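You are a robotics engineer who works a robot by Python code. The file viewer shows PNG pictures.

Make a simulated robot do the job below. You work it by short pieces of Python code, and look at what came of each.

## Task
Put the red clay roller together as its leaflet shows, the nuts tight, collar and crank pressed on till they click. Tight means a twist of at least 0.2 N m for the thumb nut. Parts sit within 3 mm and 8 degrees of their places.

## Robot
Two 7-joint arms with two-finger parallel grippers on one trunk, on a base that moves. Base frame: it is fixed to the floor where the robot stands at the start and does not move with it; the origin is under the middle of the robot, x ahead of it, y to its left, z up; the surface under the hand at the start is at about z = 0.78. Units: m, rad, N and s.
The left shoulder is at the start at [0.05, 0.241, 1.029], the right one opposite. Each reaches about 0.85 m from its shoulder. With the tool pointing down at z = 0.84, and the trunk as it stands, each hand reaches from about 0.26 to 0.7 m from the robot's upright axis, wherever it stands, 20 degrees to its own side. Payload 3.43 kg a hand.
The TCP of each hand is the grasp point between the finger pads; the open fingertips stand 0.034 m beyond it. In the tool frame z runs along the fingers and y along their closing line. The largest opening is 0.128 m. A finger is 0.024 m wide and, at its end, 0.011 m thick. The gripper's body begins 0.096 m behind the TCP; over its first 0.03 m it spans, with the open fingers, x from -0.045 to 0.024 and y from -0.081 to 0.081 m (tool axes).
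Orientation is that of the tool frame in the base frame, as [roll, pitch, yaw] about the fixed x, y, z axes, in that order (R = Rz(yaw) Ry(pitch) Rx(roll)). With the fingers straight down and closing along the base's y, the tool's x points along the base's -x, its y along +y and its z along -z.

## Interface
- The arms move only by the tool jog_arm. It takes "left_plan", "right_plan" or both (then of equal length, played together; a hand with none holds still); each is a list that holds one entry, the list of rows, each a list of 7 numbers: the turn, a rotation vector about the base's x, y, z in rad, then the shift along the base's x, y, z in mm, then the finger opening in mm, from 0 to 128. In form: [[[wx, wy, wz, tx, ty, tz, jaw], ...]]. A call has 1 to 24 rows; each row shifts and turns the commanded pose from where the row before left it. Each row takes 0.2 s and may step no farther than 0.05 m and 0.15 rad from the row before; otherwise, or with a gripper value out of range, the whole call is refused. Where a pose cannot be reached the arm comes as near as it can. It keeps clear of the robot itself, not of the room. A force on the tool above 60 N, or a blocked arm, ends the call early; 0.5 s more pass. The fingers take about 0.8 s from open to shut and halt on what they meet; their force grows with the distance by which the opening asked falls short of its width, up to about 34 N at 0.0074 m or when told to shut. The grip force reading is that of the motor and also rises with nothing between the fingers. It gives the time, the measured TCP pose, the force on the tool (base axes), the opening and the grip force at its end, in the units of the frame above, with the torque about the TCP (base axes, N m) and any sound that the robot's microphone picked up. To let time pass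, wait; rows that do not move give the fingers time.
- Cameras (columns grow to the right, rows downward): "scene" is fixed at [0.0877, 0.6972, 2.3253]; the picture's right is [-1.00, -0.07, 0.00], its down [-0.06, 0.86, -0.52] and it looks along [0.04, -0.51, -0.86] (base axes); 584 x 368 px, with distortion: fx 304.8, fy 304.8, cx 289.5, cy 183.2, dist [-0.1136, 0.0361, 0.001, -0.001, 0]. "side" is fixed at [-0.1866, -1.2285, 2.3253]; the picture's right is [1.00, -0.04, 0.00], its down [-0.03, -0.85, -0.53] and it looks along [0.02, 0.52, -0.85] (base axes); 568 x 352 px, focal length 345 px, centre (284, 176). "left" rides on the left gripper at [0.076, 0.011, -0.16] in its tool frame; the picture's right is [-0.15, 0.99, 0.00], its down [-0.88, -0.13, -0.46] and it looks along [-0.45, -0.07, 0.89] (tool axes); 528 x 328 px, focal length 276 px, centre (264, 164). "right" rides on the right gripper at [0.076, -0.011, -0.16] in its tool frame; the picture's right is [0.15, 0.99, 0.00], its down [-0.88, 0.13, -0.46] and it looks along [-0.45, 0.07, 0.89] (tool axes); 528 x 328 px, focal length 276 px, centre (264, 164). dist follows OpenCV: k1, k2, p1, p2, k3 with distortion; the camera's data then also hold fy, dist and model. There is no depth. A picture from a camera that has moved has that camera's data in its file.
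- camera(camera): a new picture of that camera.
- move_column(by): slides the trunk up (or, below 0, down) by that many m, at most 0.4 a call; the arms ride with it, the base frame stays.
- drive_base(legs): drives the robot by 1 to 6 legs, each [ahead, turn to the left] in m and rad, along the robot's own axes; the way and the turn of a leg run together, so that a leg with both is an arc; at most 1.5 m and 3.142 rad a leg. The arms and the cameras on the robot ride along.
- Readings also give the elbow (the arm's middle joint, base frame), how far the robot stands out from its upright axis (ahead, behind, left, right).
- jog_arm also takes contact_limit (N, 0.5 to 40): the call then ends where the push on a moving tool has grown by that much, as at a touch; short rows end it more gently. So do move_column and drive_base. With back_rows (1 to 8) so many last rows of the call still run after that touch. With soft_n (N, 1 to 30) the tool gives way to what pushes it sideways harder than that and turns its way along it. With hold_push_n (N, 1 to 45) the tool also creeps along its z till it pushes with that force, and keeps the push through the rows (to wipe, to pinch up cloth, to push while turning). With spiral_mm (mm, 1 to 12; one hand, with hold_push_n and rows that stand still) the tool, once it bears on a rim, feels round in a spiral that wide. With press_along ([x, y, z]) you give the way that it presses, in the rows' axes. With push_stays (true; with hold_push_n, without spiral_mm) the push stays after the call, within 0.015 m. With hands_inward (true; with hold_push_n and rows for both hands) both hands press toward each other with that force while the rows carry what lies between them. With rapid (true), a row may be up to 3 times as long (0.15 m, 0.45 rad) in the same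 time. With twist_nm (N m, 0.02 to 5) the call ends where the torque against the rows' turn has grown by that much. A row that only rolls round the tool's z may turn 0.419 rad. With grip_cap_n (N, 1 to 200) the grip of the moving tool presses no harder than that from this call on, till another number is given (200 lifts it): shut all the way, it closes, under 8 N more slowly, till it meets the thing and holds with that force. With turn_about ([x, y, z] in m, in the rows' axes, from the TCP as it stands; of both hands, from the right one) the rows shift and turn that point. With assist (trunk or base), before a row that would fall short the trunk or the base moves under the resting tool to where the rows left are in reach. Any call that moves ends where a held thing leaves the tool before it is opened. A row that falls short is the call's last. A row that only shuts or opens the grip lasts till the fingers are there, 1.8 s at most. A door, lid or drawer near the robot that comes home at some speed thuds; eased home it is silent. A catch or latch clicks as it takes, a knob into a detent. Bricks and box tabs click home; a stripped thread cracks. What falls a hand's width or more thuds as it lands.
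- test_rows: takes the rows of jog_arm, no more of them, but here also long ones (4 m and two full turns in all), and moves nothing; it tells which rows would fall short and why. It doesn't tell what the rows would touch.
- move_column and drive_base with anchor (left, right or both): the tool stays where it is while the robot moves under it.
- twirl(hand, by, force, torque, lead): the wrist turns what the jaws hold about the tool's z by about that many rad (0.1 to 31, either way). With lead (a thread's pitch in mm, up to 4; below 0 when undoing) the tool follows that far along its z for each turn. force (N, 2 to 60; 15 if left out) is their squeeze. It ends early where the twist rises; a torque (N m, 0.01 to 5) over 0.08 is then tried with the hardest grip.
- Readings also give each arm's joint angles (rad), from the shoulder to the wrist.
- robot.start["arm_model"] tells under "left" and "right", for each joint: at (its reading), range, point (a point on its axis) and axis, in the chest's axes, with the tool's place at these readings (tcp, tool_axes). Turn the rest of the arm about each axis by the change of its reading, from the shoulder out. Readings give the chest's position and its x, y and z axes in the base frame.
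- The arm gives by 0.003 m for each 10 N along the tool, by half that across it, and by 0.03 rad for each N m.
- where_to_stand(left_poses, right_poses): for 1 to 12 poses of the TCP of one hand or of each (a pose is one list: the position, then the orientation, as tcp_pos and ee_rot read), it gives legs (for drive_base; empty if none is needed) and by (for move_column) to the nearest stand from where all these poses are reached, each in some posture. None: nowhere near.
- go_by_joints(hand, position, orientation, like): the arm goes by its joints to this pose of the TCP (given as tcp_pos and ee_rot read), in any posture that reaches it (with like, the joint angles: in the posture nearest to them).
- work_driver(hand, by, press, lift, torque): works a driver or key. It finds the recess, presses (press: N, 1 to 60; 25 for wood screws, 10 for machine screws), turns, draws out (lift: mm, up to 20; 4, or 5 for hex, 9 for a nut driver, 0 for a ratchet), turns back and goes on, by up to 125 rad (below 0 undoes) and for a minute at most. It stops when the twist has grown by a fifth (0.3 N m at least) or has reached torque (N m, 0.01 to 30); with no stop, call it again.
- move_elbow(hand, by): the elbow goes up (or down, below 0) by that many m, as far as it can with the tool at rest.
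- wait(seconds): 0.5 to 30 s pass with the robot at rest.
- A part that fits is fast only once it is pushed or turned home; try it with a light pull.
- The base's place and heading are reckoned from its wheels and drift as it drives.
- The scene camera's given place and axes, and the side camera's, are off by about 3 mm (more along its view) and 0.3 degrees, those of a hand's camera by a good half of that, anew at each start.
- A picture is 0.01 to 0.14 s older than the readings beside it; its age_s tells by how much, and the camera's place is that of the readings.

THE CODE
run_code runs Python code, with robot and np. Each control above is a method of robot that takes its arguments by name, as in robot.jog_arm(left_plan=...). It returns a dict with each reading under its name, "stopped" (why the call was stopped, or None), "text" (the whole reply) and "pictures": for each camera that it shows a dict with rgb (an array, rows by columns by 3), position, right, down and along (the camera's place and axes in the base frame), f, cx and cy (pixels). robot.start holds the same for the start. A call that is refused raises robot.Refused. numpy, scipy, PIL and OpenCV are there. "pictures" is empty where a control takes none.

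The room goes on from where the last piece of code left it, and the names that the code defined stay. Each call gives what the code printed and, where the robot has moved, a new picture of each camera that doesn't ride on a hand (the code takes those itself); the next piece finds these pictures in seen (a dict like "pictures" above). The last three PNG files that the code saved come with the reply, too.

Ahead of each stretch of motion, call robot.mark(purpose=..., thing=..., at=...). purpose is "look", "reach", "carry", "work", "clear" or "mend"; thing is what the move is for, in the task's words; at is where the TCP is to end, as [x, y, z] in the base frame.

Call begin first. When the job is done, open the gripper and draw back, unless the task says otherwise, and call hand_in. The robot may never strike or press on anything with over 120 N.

Request:
begin()

```text
The code runs in /workdir/runs/start0.
t: 0.0
left_tcp_pos: [0.3915, 0.201, 1.0811]
left_ee_rot: [3.14, 0.0, -3.139]
left_force: [0.2, 0.1, 0.1]
left_ft_torque: [0.0, -0.02, 0.02]
left_grip_width: 0.1279
left_grip_force: 0.0
left_joint angles: [2.218, 0.703, -1.496, 1.621, -1.009, 2.011, -2.075]
left_elbow: [0.2475, 0.4271, 1.1796]
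right_tcp_pos: [0.5021, -0.1834, 1.0384]
right_ee_rot: [-3.141, 0.002, -3.141]
right_force: [-0.2, -0.2, 0.3]
right_ft_torque: [0.0, -0.01, 0.01]
right_grip_width: 0.1282
right_grip_force: 0.0
right_joint angles: [1.972, 0.496, -1.407, 1.251, -1.323, 2.011, -2.302]
right_elbow: [0.3094, -0.3718, 1.142]
trunk travel left (down, up): [-0.2, 0.201]
robot x, y, heading: [-0.0004, -0.0007, -0.004]
stands out: [0.551, 0.28, 0.491, 0.439]
chest position: [-0.0004, -0.0007, 1.0286]
chest axes: [[1.0, 0.0, 0.0], [0.0, 1.0, 0.0], [0.0, 0.0, 1.0]]
at 0 s; pictures: scene, side
```

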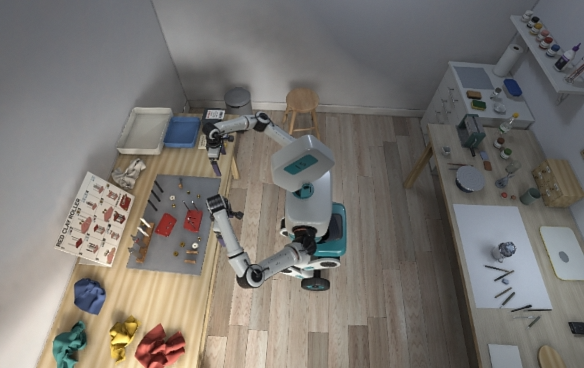

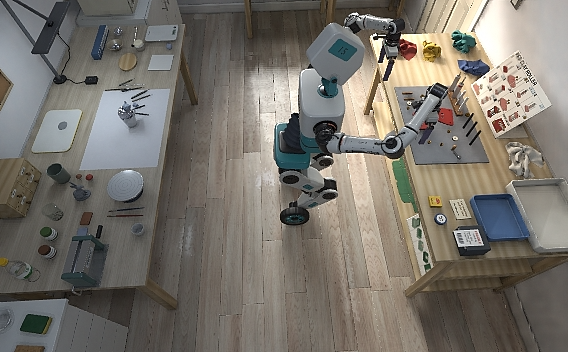

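```python
from PIL import Image
import cv2
print(robot.start.keys())
print(robot.start['arm_model'])
def save(p,name,s=2,box=None):
    im=Image.fromarray(p['rgb'] if isinstance(p,dict) else p)
    if box: im=im.crop(box)
    im=im.resize((int(im.width*s),int(im.height*s)),Image.LANCZOS); im.save(name)
L=robot.camera(camera='left'); R=robot.camera(camera='right')
print(L.keys(), L['text'])
L=L['pictures']['left'];R=R['pictures']['right']
print({k:v for k,v in L.items() if k!='rgb'})
save(L,'l.png',2.5);save(R,'r.png',2.5)
save(robot.start['pictures']['scene'],'s.png',6,(40,150,240,300))
```

```text
dict_keys(['stopped', 'text', 't', 'left_tcp_pos', 'left_ee_rot', 'left_force', 'left_ft_torque', 'left_grip_width', 'left_grip_force', 'left_joint angles', 'left_elbow', 'right_tcp_pos', 'right_ee_rot', 'right_force', 'right_ft_torque', 'right_grip_width', 'right_grip_force', 'right_joint angles', 'right_elbow', 'trunk travel left (down, up)', 'robot x, y, heading', 'stands out', 'chest position', 'chest axes', 'pictures', 'arm_model'])
{'left': {'at': [2.21849, 0.70407, -1.49592, 1.62124, -1.00897, 2.00992, -2.07537], 'range': [[-1.15192, 2.96706], [-0.40143, 2.56563], [-2.56563, 2.56563], [0.03491, 2.51327], [-2.86234, 2.86234], [-2.00713, 2.00713], [-3.00197, 3.00197]], 'point': [[0.05, 0.1767, 0.0], [0.05, 0.2411, 0.0], [0.1065, 0.3013, 0.0428], [0.2478, 0.4266, 0.1515], [0.3025, 0.3628, 0.202], [0.392, 0.2013, 0.2888], [0.392, 0.2012, 0.2338]], 'axis': [[0.0, -1.0, 0.0], [-0.6033, 0.0, 0.7975], [-0.6079, -0.6473, -0.4599], [0.6403, -0.0571, -0.766], [-0.4384, 0.7917, -0.4254], [0.8749, 0.4844, -0.0002], [0.0, 0.0003, 1.0]], 'slides': [False, False, False, False, False, False, False], 'tcp': [0.392, 0.2012, 0.0528], 'tool_axes': [[-1.0, -0.0011, 0.0], [-0.0011, 1.0, -0.0003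], [0.0, -0.0003, -1.0]]}, 'right': {'at': [1.97292, 0.4962, -1.40691, 1.25088, -1.32331, 2.00992, -2.30174], 'range': [[-1.15192, 2.96706], [-0.40143, 2.56563], [-2.56563, 2.56563], [0.03491, 2.51327], [-2.86234, 2.86234], [-2.00713, 2.00713], [-3.00197, 3.00197]], 'point': [[0.05, -0.1768, 0.0], [0.05, -0.2412, 0.0], [0.1253, -0.2854, 0.032], [0.3082, -0.3714, 0.1134], [0.3793, -0.3212, 0.1586], [0.5025, -0.1837, 0.2454], [0.5025, -0.1837, 0.1904]], 'axis': [[0.0, -1.0, 0.0], [0.3914, 0.0, -0.9202], [0.8093, -0.476, 0.3442], [-0.4576, -0.1434, 0.8775], [0.6042, 0.6739, 0.4252], [-0.7446, 0.6675, 0.0], [0.0, 0.0, -1.0]], 'slides': [False, False, False, False, False, False, False], 'tcp': [0.5025, -0.1837, 0.0094], 'tool_axes': [[-1.0, 0.0, 0.0], [0.0, 1.0, 0.0], [0.0, 0.0, -1.0]]}}
dict_keys(['stopped', 'text', 'taken', 'pictures']) taken
{'position': array([0.3169, 0.212 , 1.2417]), 'right': array([0.1455, 0.9894, 0.0012]), 'down': array([ 0.8809, -0.1301,  0.4552]), 'along': array([ 0.4505, -0.0652, -0.8904]), 'f': 276.0, 'cx': 264.0, 'cy': 164.0, 'age_s': 0.026}
at 0 s; pictures: l.png, r.png, s.png
```

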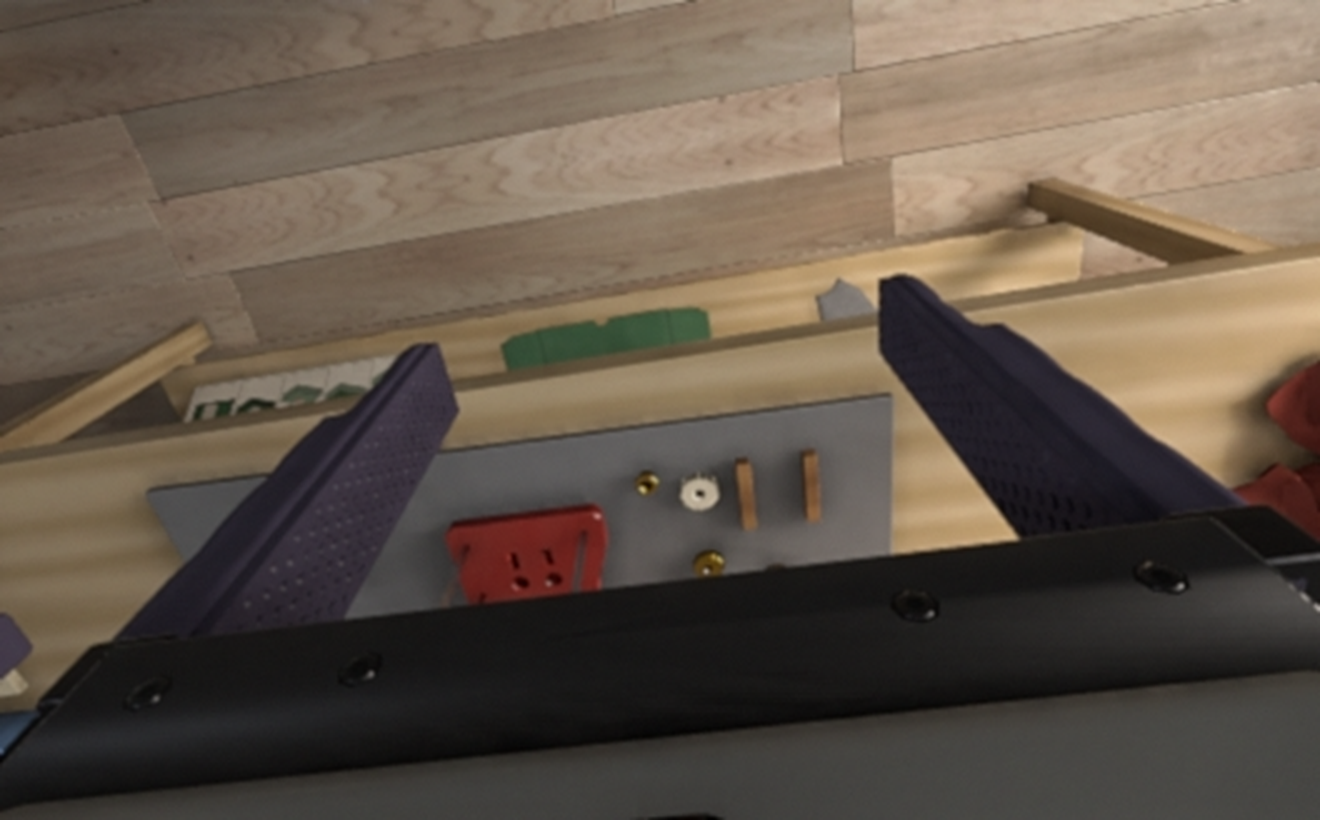

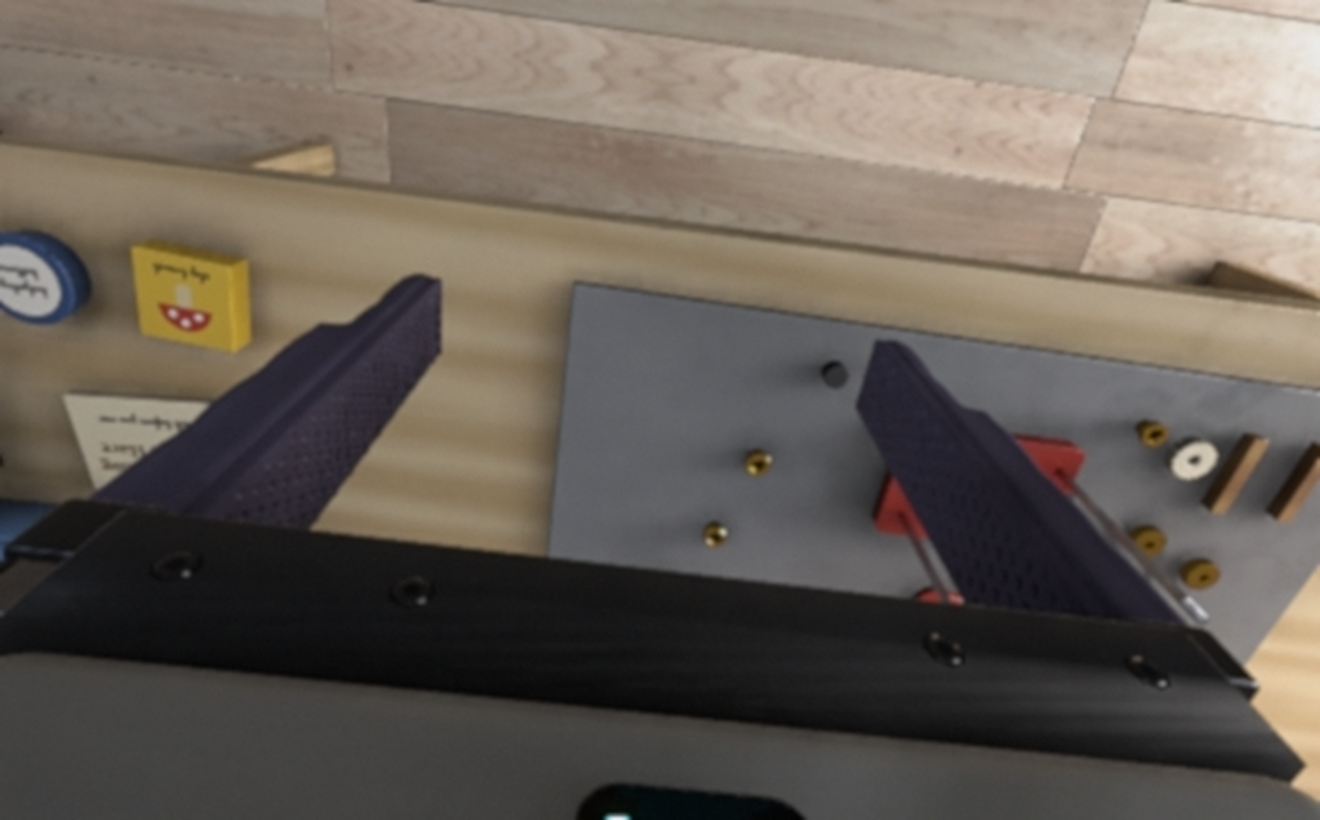

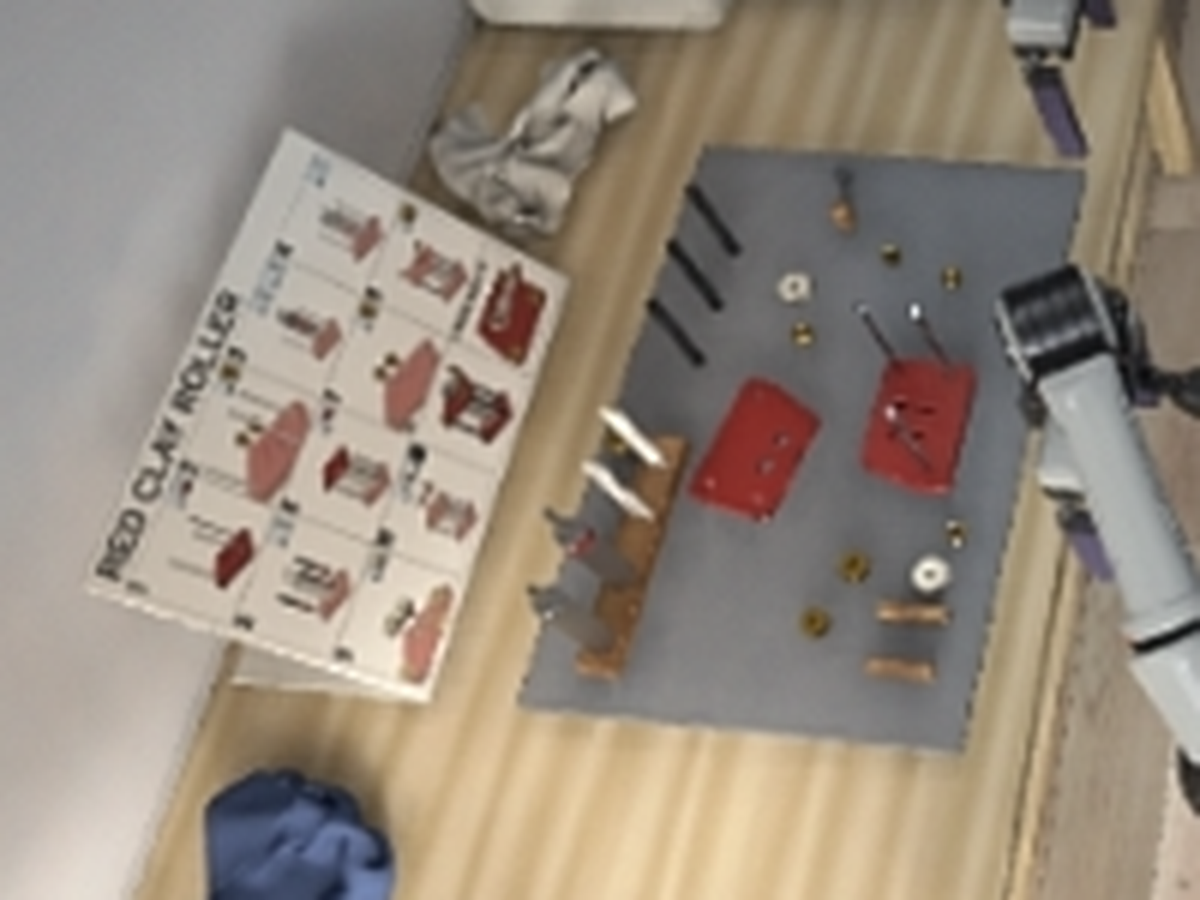

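```python
from scipy.spatial.transform import Rotation as Rot
S=robot.start['pictures']['scene']; D=robot.start['pictures']['side']
print({k:v for k,v in S.items() if k!='rgb'});print({k:v for k,v in D.items() if k!='rgb'})
def ray(p,u,v):
    if 'dist' in p and p['dist'] is not None:
        K=np.array([[p['f'],0,p['cx']],[0,p.get('fy',p['f']),p['cy']],[0,0,1.]])
        x,y=cv2.undistortPoints(np.array([[[u,v]]],float),K,np.array(p['dist'],float))[0,0]
    else: x,y=(u-p['cx'])/p['f'],(v-p['cy'])/p['f']
    d=x*np.array(p['right'])+y*np.array(p['down'])+np.array(p['along'])
    return np.array(p['position'],float),d/np.linalg.norm(d)
def onz(p,u,v,z):
    o,d=ray(p,u,v); return o+d*(z-o[2])/d[2]
def proj(p,X):
    X=np.atleast_2d(X)-np.array(p['position'])
    c=np.stack([X@p['right'],X@p['down'],X@p['along']],1)
    if 'dist' in p and p['dist'] is not None:
        K=np.array([[p['f'],0,p['cx']],[0,p.get('fy',p['f']),p['cy']],[0,0,1.]])
        return cv2.projectPoints(c,np.zeros(3),np.zeros(3),K,np.array(p['dist'],float))[0][:,0]
    return np.stack([c[:,0]/c[:,2]*p['f']+p['cx'],c[:,1]/c[:,2]*p['f']+p['cy']],1)
def tri(obs):
    A=np.zeros((3,3));b=np.zeros(3)
    for p,u,v in obs:
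        o,d=ray(p,u,v);M=np.eye(3)-np.outer(d,d);A+=M;b+=M@o
    X=np.linalg.solve(A,b)
    return X,[np.round(proj(p,X)[0]-[u,v],1) for p,u,v in obs]
def avg(cam,n=6):
    ps=[robot.camera(camera=cam)['pictures'][cam] for i in range(n)]
    p=dict(ps[-1]); p['rgb']=np.clip(np.mean([q['rgb'].astype(float) for q in ps],0)+.5,0,255).astype(np.uint8); return p
S=avg('scene');D=avg('side')
save(D,'d.png',7,(385,40,560,180))
save(S,'s.png',9,(110,165,230,280))
for uv in [(54.5,248.5),(88,171.3),(135,195),(111.7,266.7)]: print(uv,onz(S,*uv,0.78))
```

```text
{'position': array([0.0877, 0.6972, 2.3253]), 'right': array([-0.9976, -0.0694,  0.    ]), 'down': array([-0.0595,  0.8551, -0.515 ]), 'along': array([ 0.0358, -0.5138, -0.8572]), 'f': 304.8, 'cx': 289.5, 'cy': 183.2, 'fy': 304.8, 'dist': array([-0.1136,  0.0361,  0.001 , -0.001 ,  0.    ]), 'model': 'radial', 'age_s': 0.091}
{'position': array([-0.1866, -1.2285,  2.3253]), 'right': array([ 0.9993, -0.0387,  0.    ]), 'down': array([-0.0329, -0.8504, -0.525 ]), 'along': array([ 0.0203,  0.5247, -0.8511]), 'f': 345.1, 'cx': 284.0, 'cy': 176.0, 'age_s': 0.11}
(54.5, 248.5) [1.42130853 0.28110434 0.78      ]
(88, 171.3) [ 1.43406783 -0.22933116  0.78      ]
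(135, 195) [ 1.06143914 -0.08441999  0.78      ]
(111.7, 266.7) [1.05079942 0.3472846  0.78      ]
at 0 s; pictures: d.png, s.png
```

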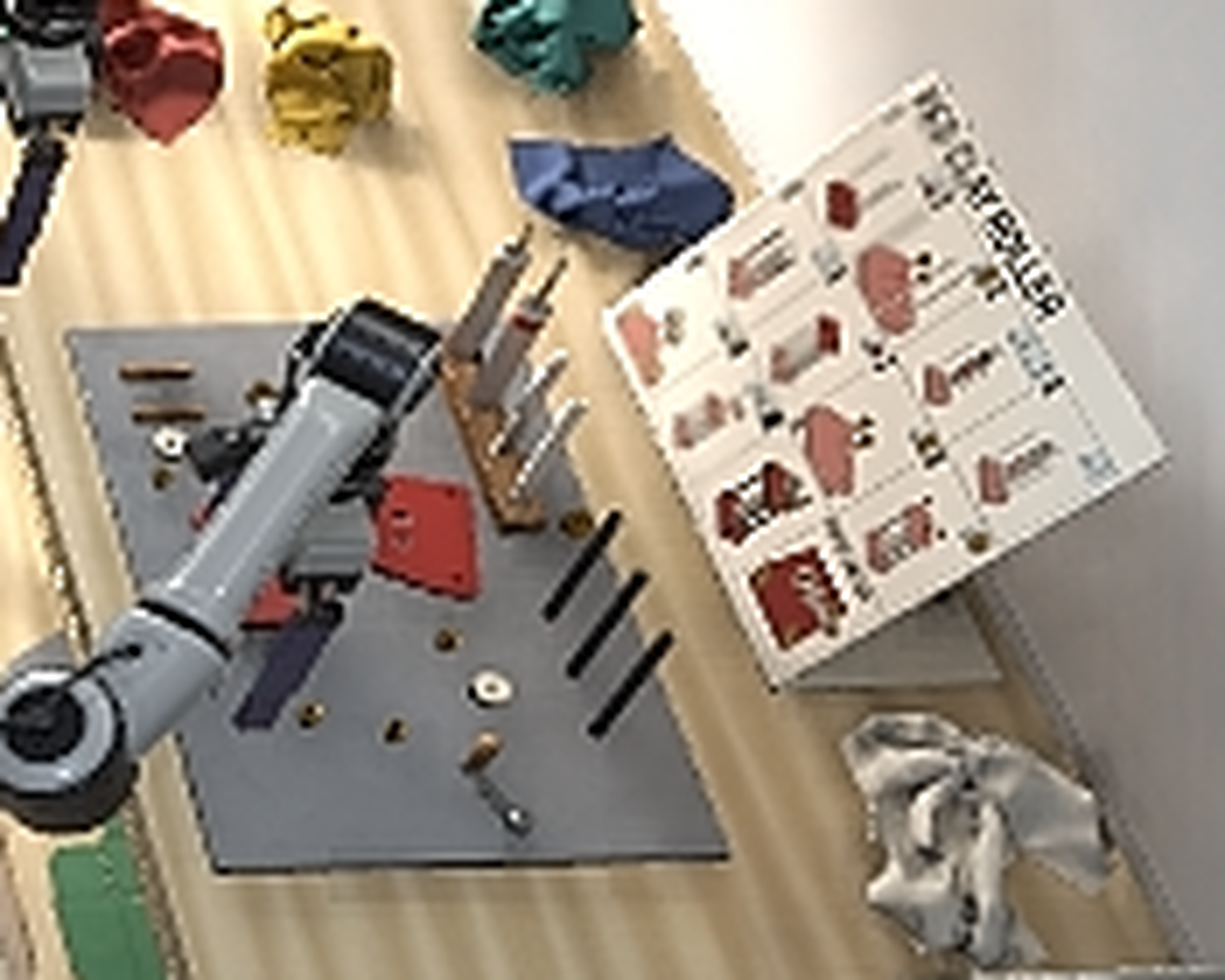

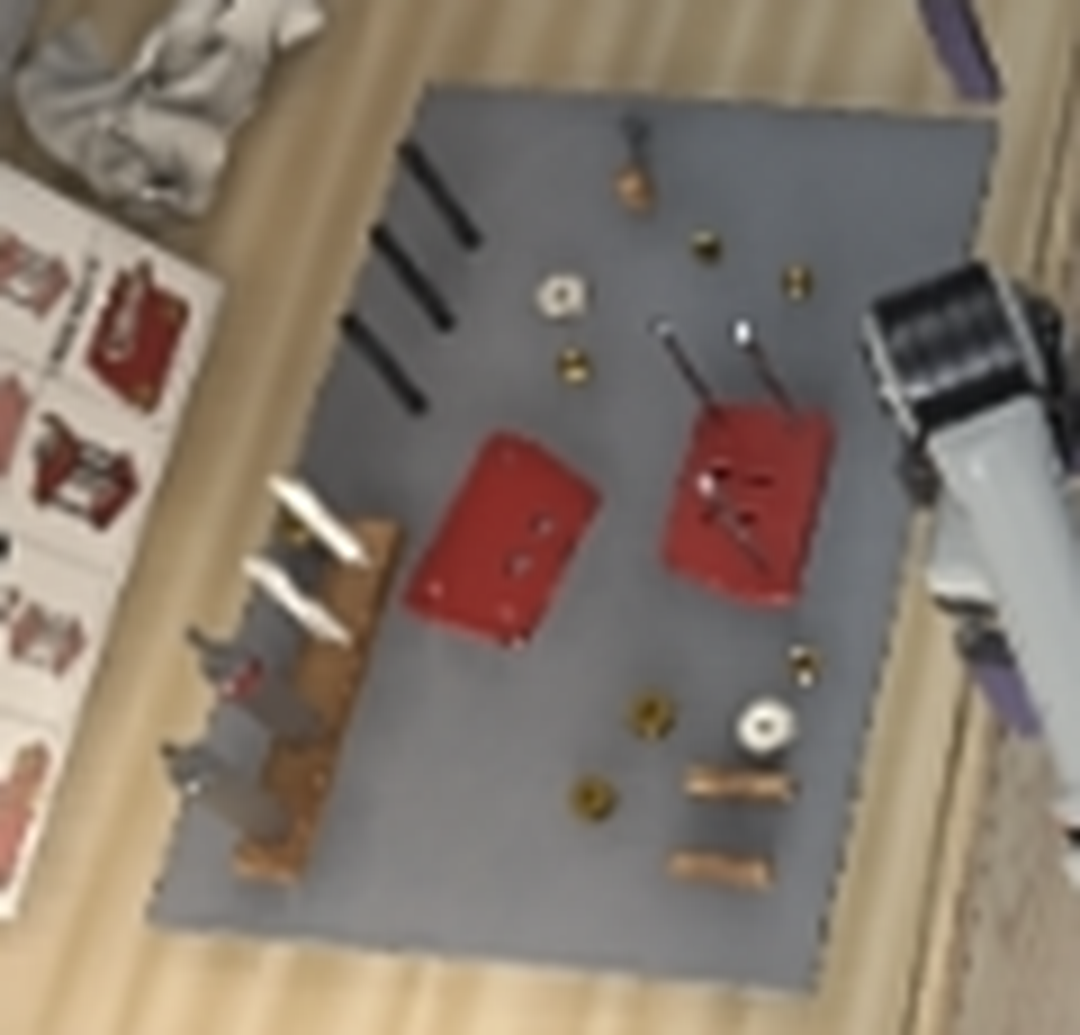

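```python
np.set_printoptions(precision=4,suppress=True)
for a,b in [((54.5,248.3),(518.6,50)),((88,171.3),(552.4,105.4)),((135,195.3),(495.7,138.3)),((111.7,266.7),(471,84.6))]:
    print(tri([(S,*a),(D,*b)]))
s=lambda u,v:(S,110+u/9,165+v/9); d=lambda u,v:(D,385+u/7,40+v/7)
for n,a,b in [('matFR',(428,85),(730,858)),('matNR',(998,122),(217,868)),('matNL',(815,992),(68,332)),('gear',(561,295),(490,688)),('tube1b',(474,243),(596,734)),('tube1t',(408,147),(667,636)),('tube3b',(420,408),(550,615)),('tube3t',(349,320),(615,516)),('rol1 top',(165,748),(528,228)),('rol2 top',(190,630),(565,258)),('shaft1',(248,565),(563,355)),('shaft2',(272,482),(582,400)),('crank knob',(630,185),(488,745))]:
    print(n,*tri([s(*a),d(*b)]))
```

```text
(array([1.2005, 0.3494, 1.0383]), [array([-0.3, -0.1]), array([-0.3,  0.1])])
(array([ 1.2053, -0.0725,  1.0403]), [array([0.3, 0.1]), array([ 0.4, -0.1])])
(array([ 1.0516, -0.0771,  0.7878]), [array([0.6, 0.2]), array([ 0.7, -0.2])])
(array([1.0476, 0.3484, 0.785 ]), [array([ 0., -0.]), array([0., 0.])])
matFR [ 0.9615 -0.2339  0.7813] [array([0.4, 0.2]), array([ 0.5, -0.1])]
matNR [ 0.5622 -0.23    0.7841] [array([0.2, 0.1]), array([ 0.3, -0. ])]
matNL [0.5659 0.3467 0.7806] [array([-0.1, -0.1]), array([-0.1,  0. ])]
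gear [ 0.8173 -0.0741  0.7952] [array([0.5, 0.2]), array([ 0.5, -0.1])]
tube1b [ 0.8937 -0.1144  0.7834] [array([0.2, 0.1]), array([ 0.3, -0.1])]
tube1t [ 0.8914 -0.1139  0.9054] [array([0.2, 0.1]), array([ 0.3, -0.1])]
tube3b [0.8946 0.0066 0.7842] [array([0.2, 0.1]), array([ 0.3, -0.1])]
tube3t [0.8924 0.0067 0.904 ] [array([0.3, 0.1]), array([ 0.3, -0.1])]
rol1 top [0.8951 0.2876 0.9418] [array([0.4, 0.1]), array([ 0.4, -0.1])]
rol2 top [0.8936 0.227  0.9635] [array([-0.1, -0.1]), array([-0.2,  0.1])]
shaft1 [0.8985 0.1696 0.9144] [array([0.3, 0.1]), array([ 0.3, -0.1])]
shaft2 [0.8986 0.1191 0.9156] [array([0.5, 0.2]), array([ 0.5, -0.2])]
crank knob [ 0.7836 -0.146   0.8173] [array([0.3, 0.1]), array([ 0.4, -0.1])]
at 0 s; pictures: none, as the robot has not moved
```

```python
print(onz(L,2,186,0.78),onz(L,526,98,0.78),onz(R,2,57,.78),onz(R,526,121,.78))
save(D,'d.png',4,(250,20,460,310)); save(S,'s.png',4,(170,90,370,310))
dn=[np.pi,0,np.pi]
print(robot.where_to_stand(left_poses=[[0.895,0.288,0.92]+dn,[0.895,0.288,1.05]+dn,[0.66,0.06,0.8]+dn,[0.66,0.06,1.08]+dn],right_poses=[[0.894,-0.114,0.89]+dn,[0.66,0.06,0.8]+dn,[0.66,0.06,1.08]+dn,[0.92,0.07,0.82]+dn])['text'])
```

```text
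[ 0.5234 -0.3358  0.78  ] [0.4917 0.6307 0.78  ] [ 0.5245 -0.5561  0.78  ] [0.5024 0.2339 0.78  ]
legs: None
by: None
at 0 s; pictures: scene, side, d.png, s.png
```

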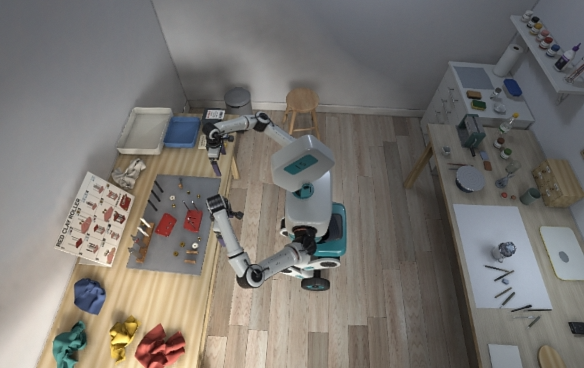

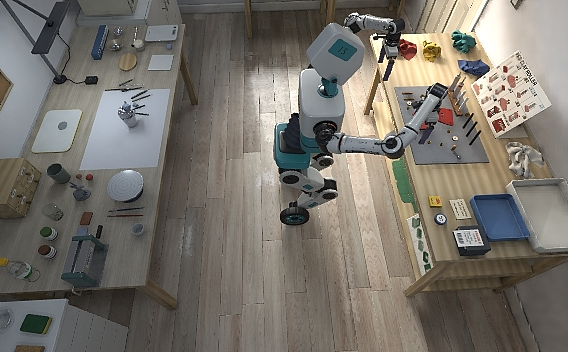

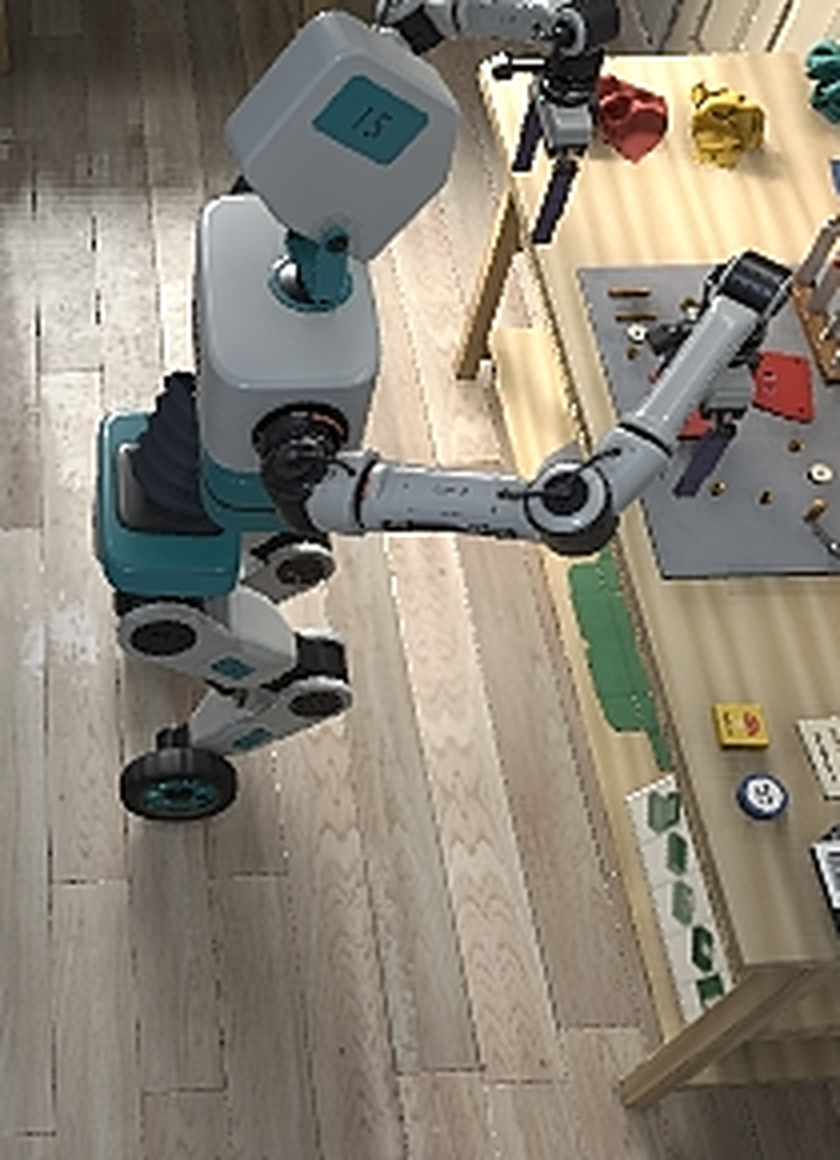

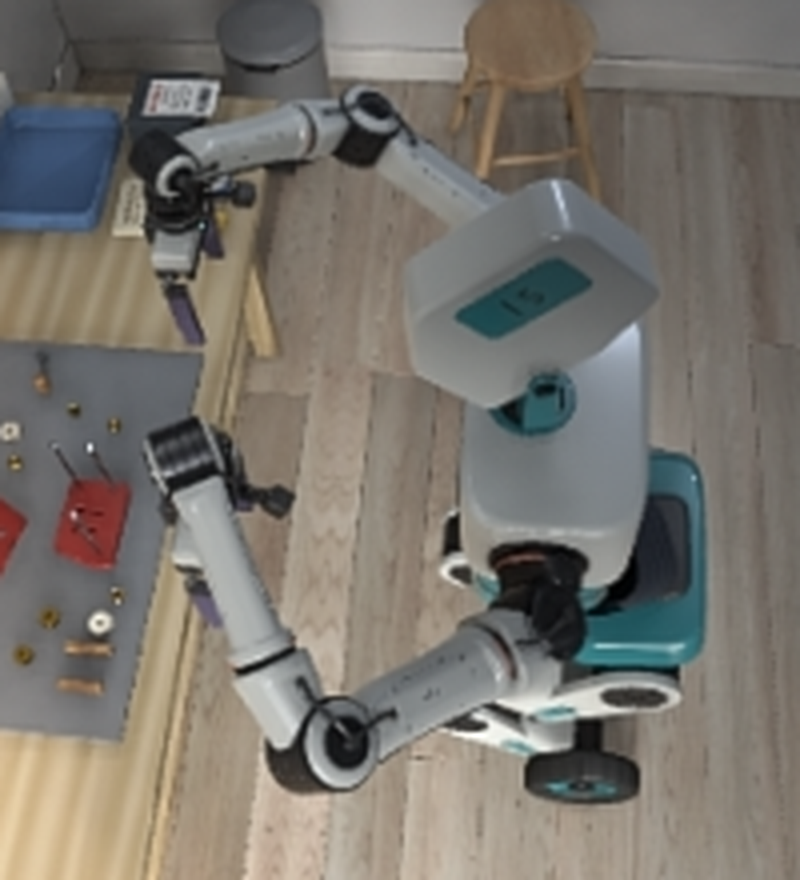

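```python
from scipy.optimize import least_squares
AM=robot.start['arm_model']
def fk(hand,q):
    m=AM[hand]; Rm=np.eye(3); t=np.zeros(3); pts=[]
    for i in range(7):
        a=np.array(m['axis'][i]);a=a/np.linalg.norm(a);p=np.array(m['point'][i])
        pts.append(Rm@p+t)
        r=Rot.from_rotvec(a*(q[i]-m['at'][i])).as_matrix()
        t=Rm@(p-r@p)+t; Rm=Rm@r
    return Rm@np.array(m['tcp'])+t, Rm@np.array(m['tool_axes']).T, pts
def ik(hand,P,Rt,chest,q0=None,margin=0.03):
    m=AM[hand];rg=np.array(m['range']);q0=np.array(m['at'] if q0 is None else q0)
    lo,hi=rg[:,0]+margin,rg[:,1]-margin
    def f(q):
        p,Rm,_=fk(hand,q)
        return np.r_[(p+chest-P)*10,Rot.from_matrix(Rm@Rt.T).as_rotvec(),0.003*(q-q0)]
    r=least_squares(f,np.clip(q0,lo+1e-3,hi-1e-3),bounds=(lo,hi))
    return r.x,np.linalg.norm(r.fun[:3])/10,np.linalg.norm(r.fun[3:6])
RD=Rot.from_euler('xyz',[np.pi,0,np.pi]).as_matrix()
def Rz(a): return Rot.from_rotvec([0,0,a]).as_matrix()
def Ry(a): return Rot.from_rotvec([0,a,0]).as_matrix()
def Rx(a): return Rot.from_rotvec([a,0,0]).as_matrix()
o,dd=ray(D,338,193.7); 
for y in (-0.15,-0.2,-0.25): print(o+dd*(y-o[1])/dd[1])
o,dd=ray(D,344,100); print(o+dd*(0-o[1])/dd[1])
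for bx in (0.2,0.25,0.3):
  for cz in (1.03,1.1,1.17,1.22):
    out=[]
    for h,P in [('left',[0.895,0.288,0.9]),('left',[0.895,0.288,1.0]),('left',[0.66,0.06,0.8]),('left',[0.66,0.06,1.05]),('right',[0.894,-0.114,0.89]),('right',[0.92,0.07,0.82]),('right',[0.66,0.06,1.05]),('right',[0.6,0.06,0.82])]:
        q,e,a=ik(h,np.array(P),RD,np.array([bx,0,cz])); out.append(round(e*1000+a*100))
    print(bx,cz,out)
```

```text
[ 0.2107 -0.15    0.3318]
[ 0.1923 -0.2     0.4243]
[ 0.1738 -0.25    0.5167]
[0.164  0.     1.0441]
0.2 1.03 [26, 38, 0, 0, 27, 68, 0, 0]
0.2 1.1 [22, 28, 0, 0, 23, 71, 0, 0]
0.2 1.17 [22, 23, 0, 0, 24, 80, 0, 0]
0.2 1.22 [24, 21, 0, 0, 27, 90, 0, 0]
0.25 1.03 [2, 14, 0, 0, 2, 43, 0, 0]
0.25 1.1 [0, 5, 0, 0, 0, 45, 0, 0]
0.25 1.17 [0, 0, 0, 0, 0, 51, 0, 0]
0.25 1.22 [0, 0, 0, 0, 2, 59, 0, 0]
0.3 1.03 [0, 0, 0, 0, 0, 20, 0, 0]
0.3 1.1 [0, 0, 0, 0, 0, 21, 0, 0]
0.3 1.17 [0, 0, 0, 0, 0, 26, 0, 0]
0.3 1.22 [0, 0, 0, 0, 0, 33, 0, 0]
at 0 s; pictures: none, as the robot has not moved
```

```python
print(tri([(L,432,90),(D,374.3,102.5)]))
print(tri([s(292,528),d(577,520)]))
for bx in (0.28,0.30,0.32):
  for cz in (1.08,1.13):
    out=[]
    for h,P in [('left',[0.895,0.288,0.9]),('left',[0.895,0.288,1.0]),('left',[0.66,0.06,0.8]),('left',[0.93,0.08,0.82]),('right',[0.894,-0.114,0.89]),('right',[0.93,0.08,0.82]),('right',[0.66,0.06,1.05]),('right',[0.6,0.06,0.82])]:
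        q,e,a=ik(h,np.array(P),RD,np.array([bx,0,cz])); out.append(round(e*1000+a*100))
    print(bx,cz,out)
```

```text
(array([0.6608, 0.8399, 0.1283]), [array([-0.7,  2.7]), array([-1.3, -0. ])])
(array([0.9445, 0.0991, 0.7948]), [array([0.6, 0.2]), array([ 0.7, -0.2])])
0.28 1.08 [0, 0, 0, 5, 0, 37, 0, 0]
0.28 1.13 [0, 0, 0, 7, 0, 39, 0, 0]
0.3 1.08 [0, 0, 0, 0, 0, 28, 0, 0]
0.3 1.13 [0, 0, 0, 0, 0, 30, 0, 0]
0.32 1.08 [0, 0, 0, 0, 0, 19, 0, 0]
0.32 1.13 [0, 0, 0, 0, 0, 21, 0, 0]
at 0 s; pictures: none, as the robot has not moved
```

```python
robot.mark(purpose="reach",thing="the clay roller's parts on the bench",at=[0.70,0.2,1.17])
r=robot.move_column(by=0.09); print(r['stopped'])
r=robot.drive_base(legs=[[0.31,0.004]]); print(r['text'])
st=r
L1=avg('left',4);R1=avg('right',4)
save(L1,'l.png',2.5);save(R1,'r.png',2.5)
```

```text
None
t: 3.6
left_tcp_pos: [0.7165, 0.2027, 1.1695]
left_ee_rot: [3.142, -0.003, 3.142]
left_force: [-0.2, 0.8, -0.6]
left_ft_torque: [0.04, 0.04, -0.01]
left_grip_width: 0.1279
left_grip_force: 0.1
left_joint angles: [2.22, 0.703, -1.499, 1.618, -1.007, 2.011, -2.079]
left_elbow: [0.573, 0.4304, 1.2688]
right_tcp_pos: [0.827, -0.1839, 1.1262]
right_ee_rot: [-3.14, -0.003, 3.141]
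right_force: [0.9, -0.3, 0.2]
right_ft_torque: [0.0, 0.06, 0.01]
right_grip_width: 0.1282
right_grip_force: 0.0
right_joint angles: [1.976, 0.496, -1.41, 1.248, -1.321, 2.011, -2.304]
right_elbow: [0.6315, -0.3706, 1.2314]
trunk travel left (down, up): [-0.29, 0.111]
robot x, y, heading: [0.3175, -0.0001, -0.006]
stands out: [0.553, 0.28, 0.491, 0.439]
chest position: [0.3258, 0.0013, 1.1181]
chest axes: [[1.0, -0.0015, -0.002], [0.0015, 1.0, 0.0], [0.002, 0.0, 1.0]]
at 4 s; pictures: scene, side, l.png, r.png
```

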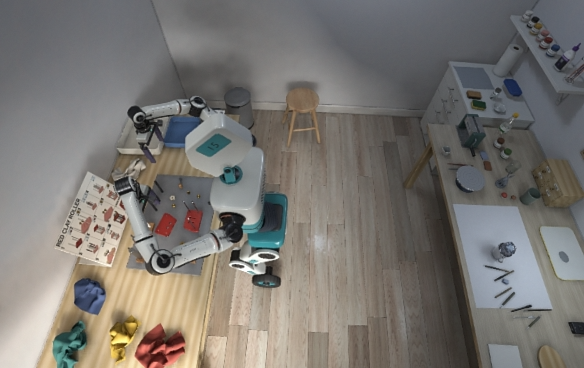

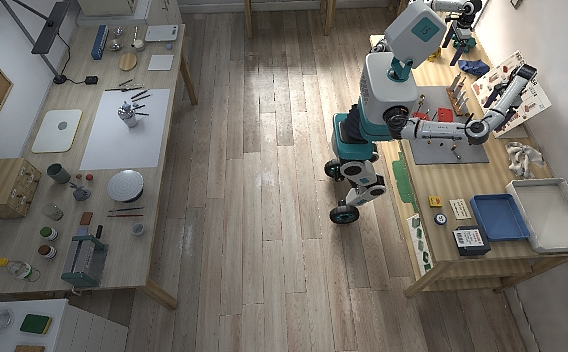

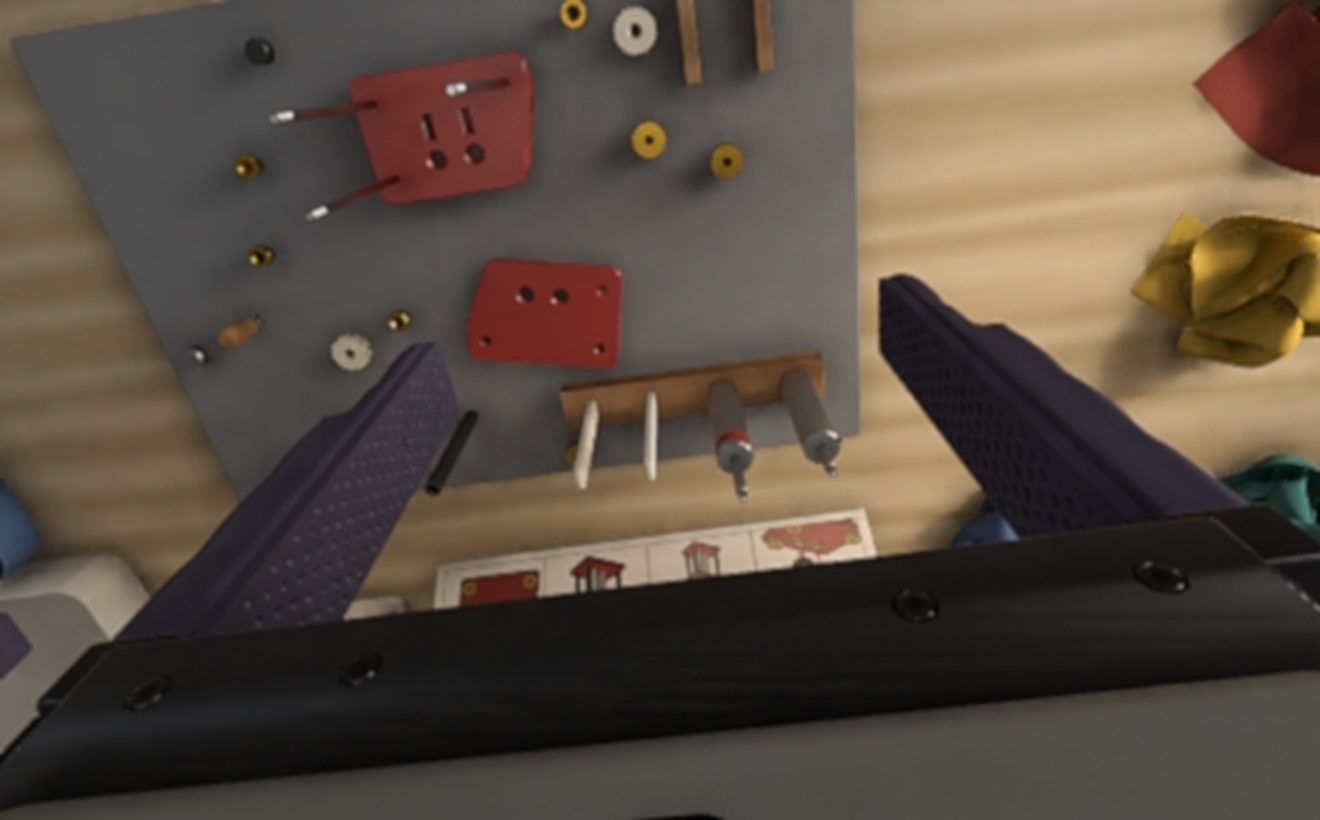

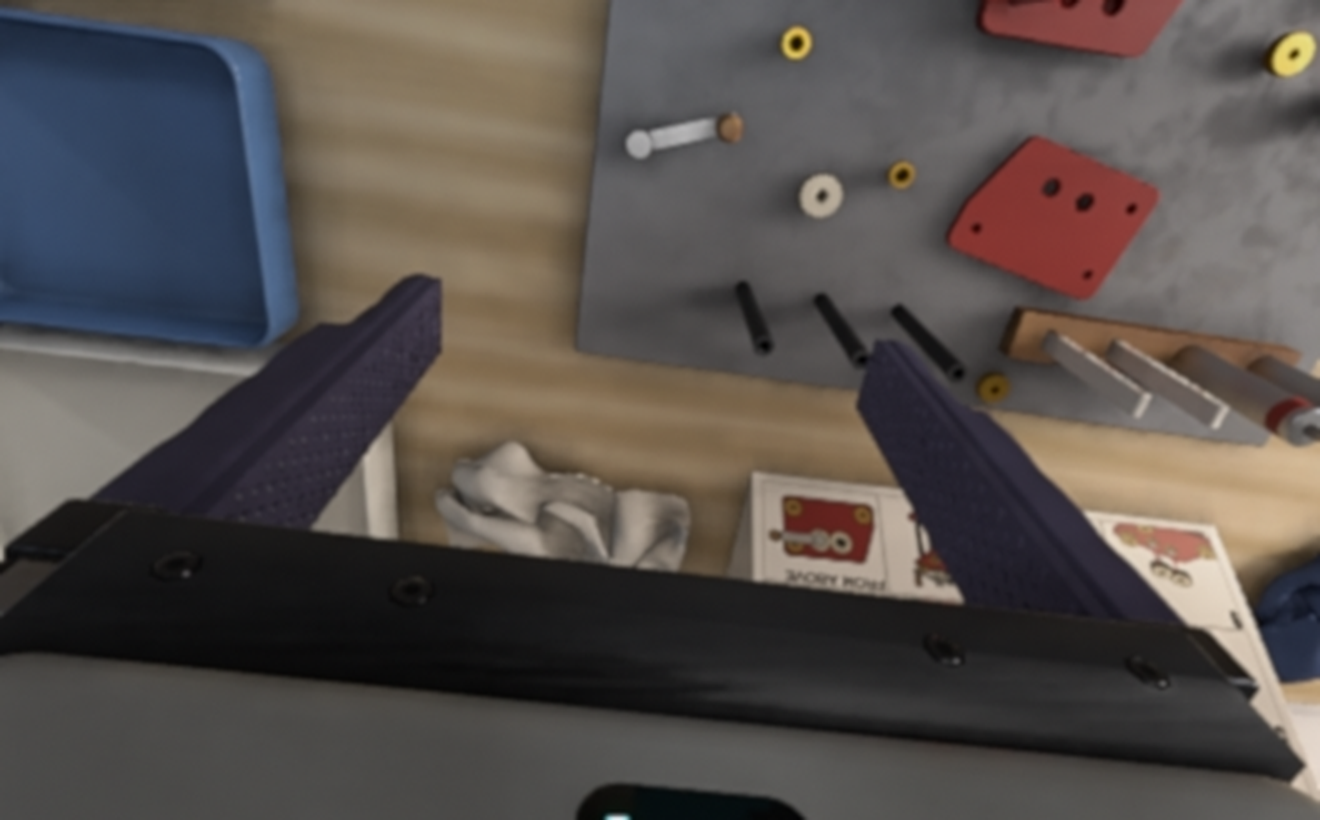

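```python
def Rof(st,h): return Rot.from_euler('xyz',st[h+'_ee_rot']).as_matrix()
def Pof(st,h): return np.array(st[h+'_tcp_pos'])
CAM={}
for h,p in (('left',L1),('right',R1)):
    Rm=Rof(st,h);P=Pof(st,h)
    CAM[h]=dict(position=Rm.T@(p['position']-P),right=Rm.T@p['right'],down=Rm.T@p['down'],along=Rm.T@p['along'])
print(CAM)
def vcam(h,P,Rm):
    c=CAM[h]; return dict(position=np.array(P)+Rm@c['position'],right=Rm@c['right'],down=Rm@c['down'],along=Rm@c['along'],f=276.,cx=264.,cy=164.)
TL,TR,BR,BL=[np.array(x) for x in ([1.2025,0.349,1.039],[1.204,-0.074,1.039],[1.050,-0.076,0.786],[1.049,0.348,0.786])]
def lf(a,b): return TL+(TR-TL)*a+(BL-TL)*b
nl=np.cross(TR-TL,BL-TL);nl/=np.linalg.norm(nl); nl*=np.sign(nl[2]); print(nl)
print(proj(L1,[BL,BR])*2.5, proj(R1,[BL,BR])*2.5)
def show(h,P,Rm,base):
    c=vcam(h,P,Rm); im=base['rgb'].copy()
    for a in np.linspace(0,1,5): 
        q=proj(c,[lf(a,0),lf(a,1)]).astype(int); cv2.line(im,tuple(map(int,q[0])),tuple(map(int,q[1])),(255,255,0),1)
    for b in (0,.13,.42,.71,1): 
        q=proj(c,[lf(0,b),lf(1,b)]).astype(int); cv2.line(im,tuple(map(int,q[0])),tuple(map(int,q[1])),(0,255,255),1)
    tip=np.array(P)+Rm@[0,0,.034]; print('tip clearance',(tip-TL)@nl,'cam',c['position'], ik(h,np.array(P),Rm,np.array(st['chest position']))[1:])
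    return im
Ra=Rz(0.0)@Ry(-np.radians(45))@RD@Rz(-0.13)
Rb=Ry(-np.radians(58))@RD@Rz(-0.13)
ims=[show('left',[1.01,0.15,0.99],Ra,L1),show('left',[1.06,0.15,1.06],Rb,L1)]
save(np.vstack(ims),'a.png',1.5)
```

```text
{'left': {'position': array([ 0.0741,  0.0108, -0.1614]), 'right': array([-0.1478,  0.989 ,  0.0002]), 'down': array([-0.8807, -0.1315, -0.455 ]), 'along': array([-0.45  , -0.0674,  0.8904])}, 'right': {'position': array([ 0.0756, -0.0104, -0.1614]), 'right': array([ 0.1449,  0.9894, -0.0023]), 'down': array([-0.8811,  0.128 , -0.4553]), 'along': array([-0.4503,  0.0681,  0.8903])}}
[-0.8549 -0.003   0.5187]
[[862.6415 508.4702]
 [433.4759 560.9114]] [[1211.5867  527.0814]
 [ 745.7145  469.9254]]
tip clearance 0.10673676190779778 cam [0.843  0.1511 1.0512] (np.float64(3.9512604499580255e-07), np.float64(1.9143753956715473e-05))
tip clearance 0.09932830807868458 cam [0.8835 0.1511 1.082 ] (np.float64(4.4700340699388865e-07), np.float64(2.280177474028568e-05))
at 4 s; pictures: a.png
```

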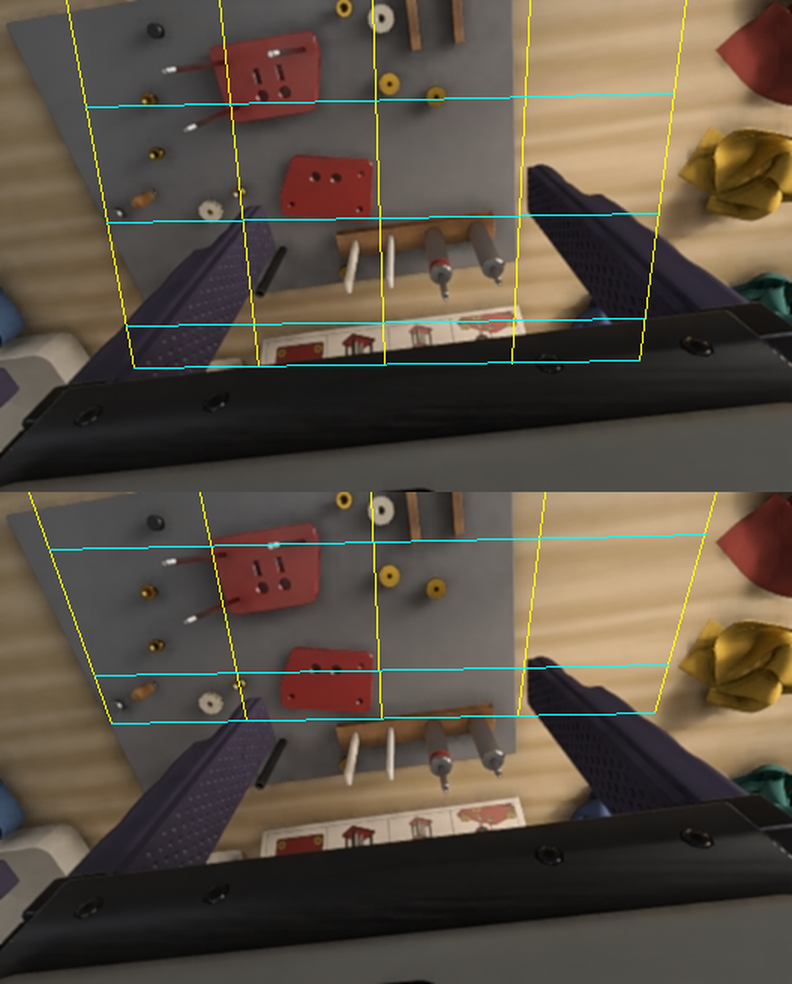

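```python
from scipy.spatial.transform import Slerp
from scipy.interpolate import PchipInterpolator
CMD={h:dict(P=Pof(st,h),R=Rof(st,h),jaw=128.) for h in ('left','right')}
def sync(h=None):
    for k in ([h] if h else ['left','right']): CMD[k]['P']=Pof(st,k);CMD[k]['R']=Rof(st,k)
def path(h,wps,step=0.042,rstep=0.125,n=None,ease=True,start=None):
    """wps: list of (P,R,jaw) ; None keeps. Returns rows; rows land on each waypoint"""
    c=start or CMD[h]; P,Rm,j=np.array(c['P']),c['R'],c['jaw']; rows=[]
    for k,w in enumerate(wps):
        P2=P if w[0] is None else np.array(w[0],float); R2=Rm if w[1] is None else w[1]; j2=j if w[2] is None else w[2]
        rv=Rot.from_matrix(R2@Rm.T).as_rotvec(); dp=P2-P
        m=w[3] if len(w)>3 else max(1,int(np.ceil(max(np.linalg.norm(dp)/step,np.linalg.norm(rv)/rstep)-1e-6)))
        for i in range(m): rows.append(list(rv/m)+list(dp/m*1000)+[float(j+(j2-j)*(i+1)/m)])
        P,Rm,j=P2,R2,j2
    return rows,dict(P=P,R=Rm,jaw=j)
def brief(r,hs=('left','right')):
    print('t',r['t'],'stopped:',r['stopped'])
    for h in hs: print(' ',h,'P',r[h+'_tcp_pos'],'rpy',r[h+'_ee_rot'],'F',r[h+'_force'],'T',r[h+'_ft_torque'],'w',r[h+'_grip_width'],'g',r[h+'_grip_force'])
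    known=('t:','left_','right_','trunk travel','robot x','stands out','chest ')
    for l in r['text'].split('\n'):
        if not l.startswith(known): print('  >',l)
def go(h,wps,step=0.042,rstep=0.125,**kw):
    global st
    rows,end=path(h,wps,step,rstep)
    while rows:
        part,rows=rows[:24],rows[24:]
        r=robot.jog_arm(**{h+'_plan':[part]},**kw); st=r
        if r['stopped']: break
    brief(r,(h,))
    if r['stopped']: sync(h); CMD[h]['jaw']=part[-1][6]
    else: CMD[h]=end; print('  err mm',np.round((Pof(r,h)-end['P'])*1000,1),'deg',np.round(np.degrees(Rot.from_matrix(Rof(r,h)@end['R'].T).as_rotvec()),2))
    return r
def test(h,wps):
    rows,end=path(h,wps,step=4,rstep=3)
    print(robot.test_rows(**{h+'_plan':[rows]})['text'])
Rb=Ry(-np.radians(55))@RD@Rz(-0.13); Ra=Ry(-np.radians(41))@RD@Rz(-0.13)
ims=[show('left',[1.085,0.15,1.05],Rb,L1),show('left',[1.02,0.15,0.965],Ra,L1)]
save(np.vstack(ims),'a.png',1.)
test('left',[([1.085,0.15,1.05],Rb,128),([1.02,0.15,0.965],Ra,128)])
robot.mark(purpose="look",thing="leaflet",at=[1.085,0.15,1.05])
r=go('left',[([1.085,0.15,1.05],Rb,128)])
print(r['pictures'].keys())
LB=avg('left',8); save(LB['rgb'][::-1,::-1],'l.png',3)
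```

```text
tip clearance 0.0728376268887299 cam [0.9099 0.1511 1.0813] (np.float64(4.7462773594203034e-07), np.float64(1.8628135410693314e-05))
tip clearance 0.08586368124054425 cam [0.8576 0.1511 1.0377] (np.float64(3.920912982812062e-07), np.float64(1.641079638533268e-05))
every row is in reach
t 6.2 stopped: None
  left P [1.084, 0.1514, 1.0531] rpy [-2.963, 0.947, -2.918] F [0.1, -0.1, 0.3] T [-0.01, 0.03, 0.0] w 0.1279 g 0.0
  > left joints allow a turn about the tool's z of: [1.047, -5.411]
  err mm [-1.   1.4  3.1] deg [0.13 0.09 0.18]
dict_keys([])
at 6 s; pictures: scene, side, a.png, l.png
```

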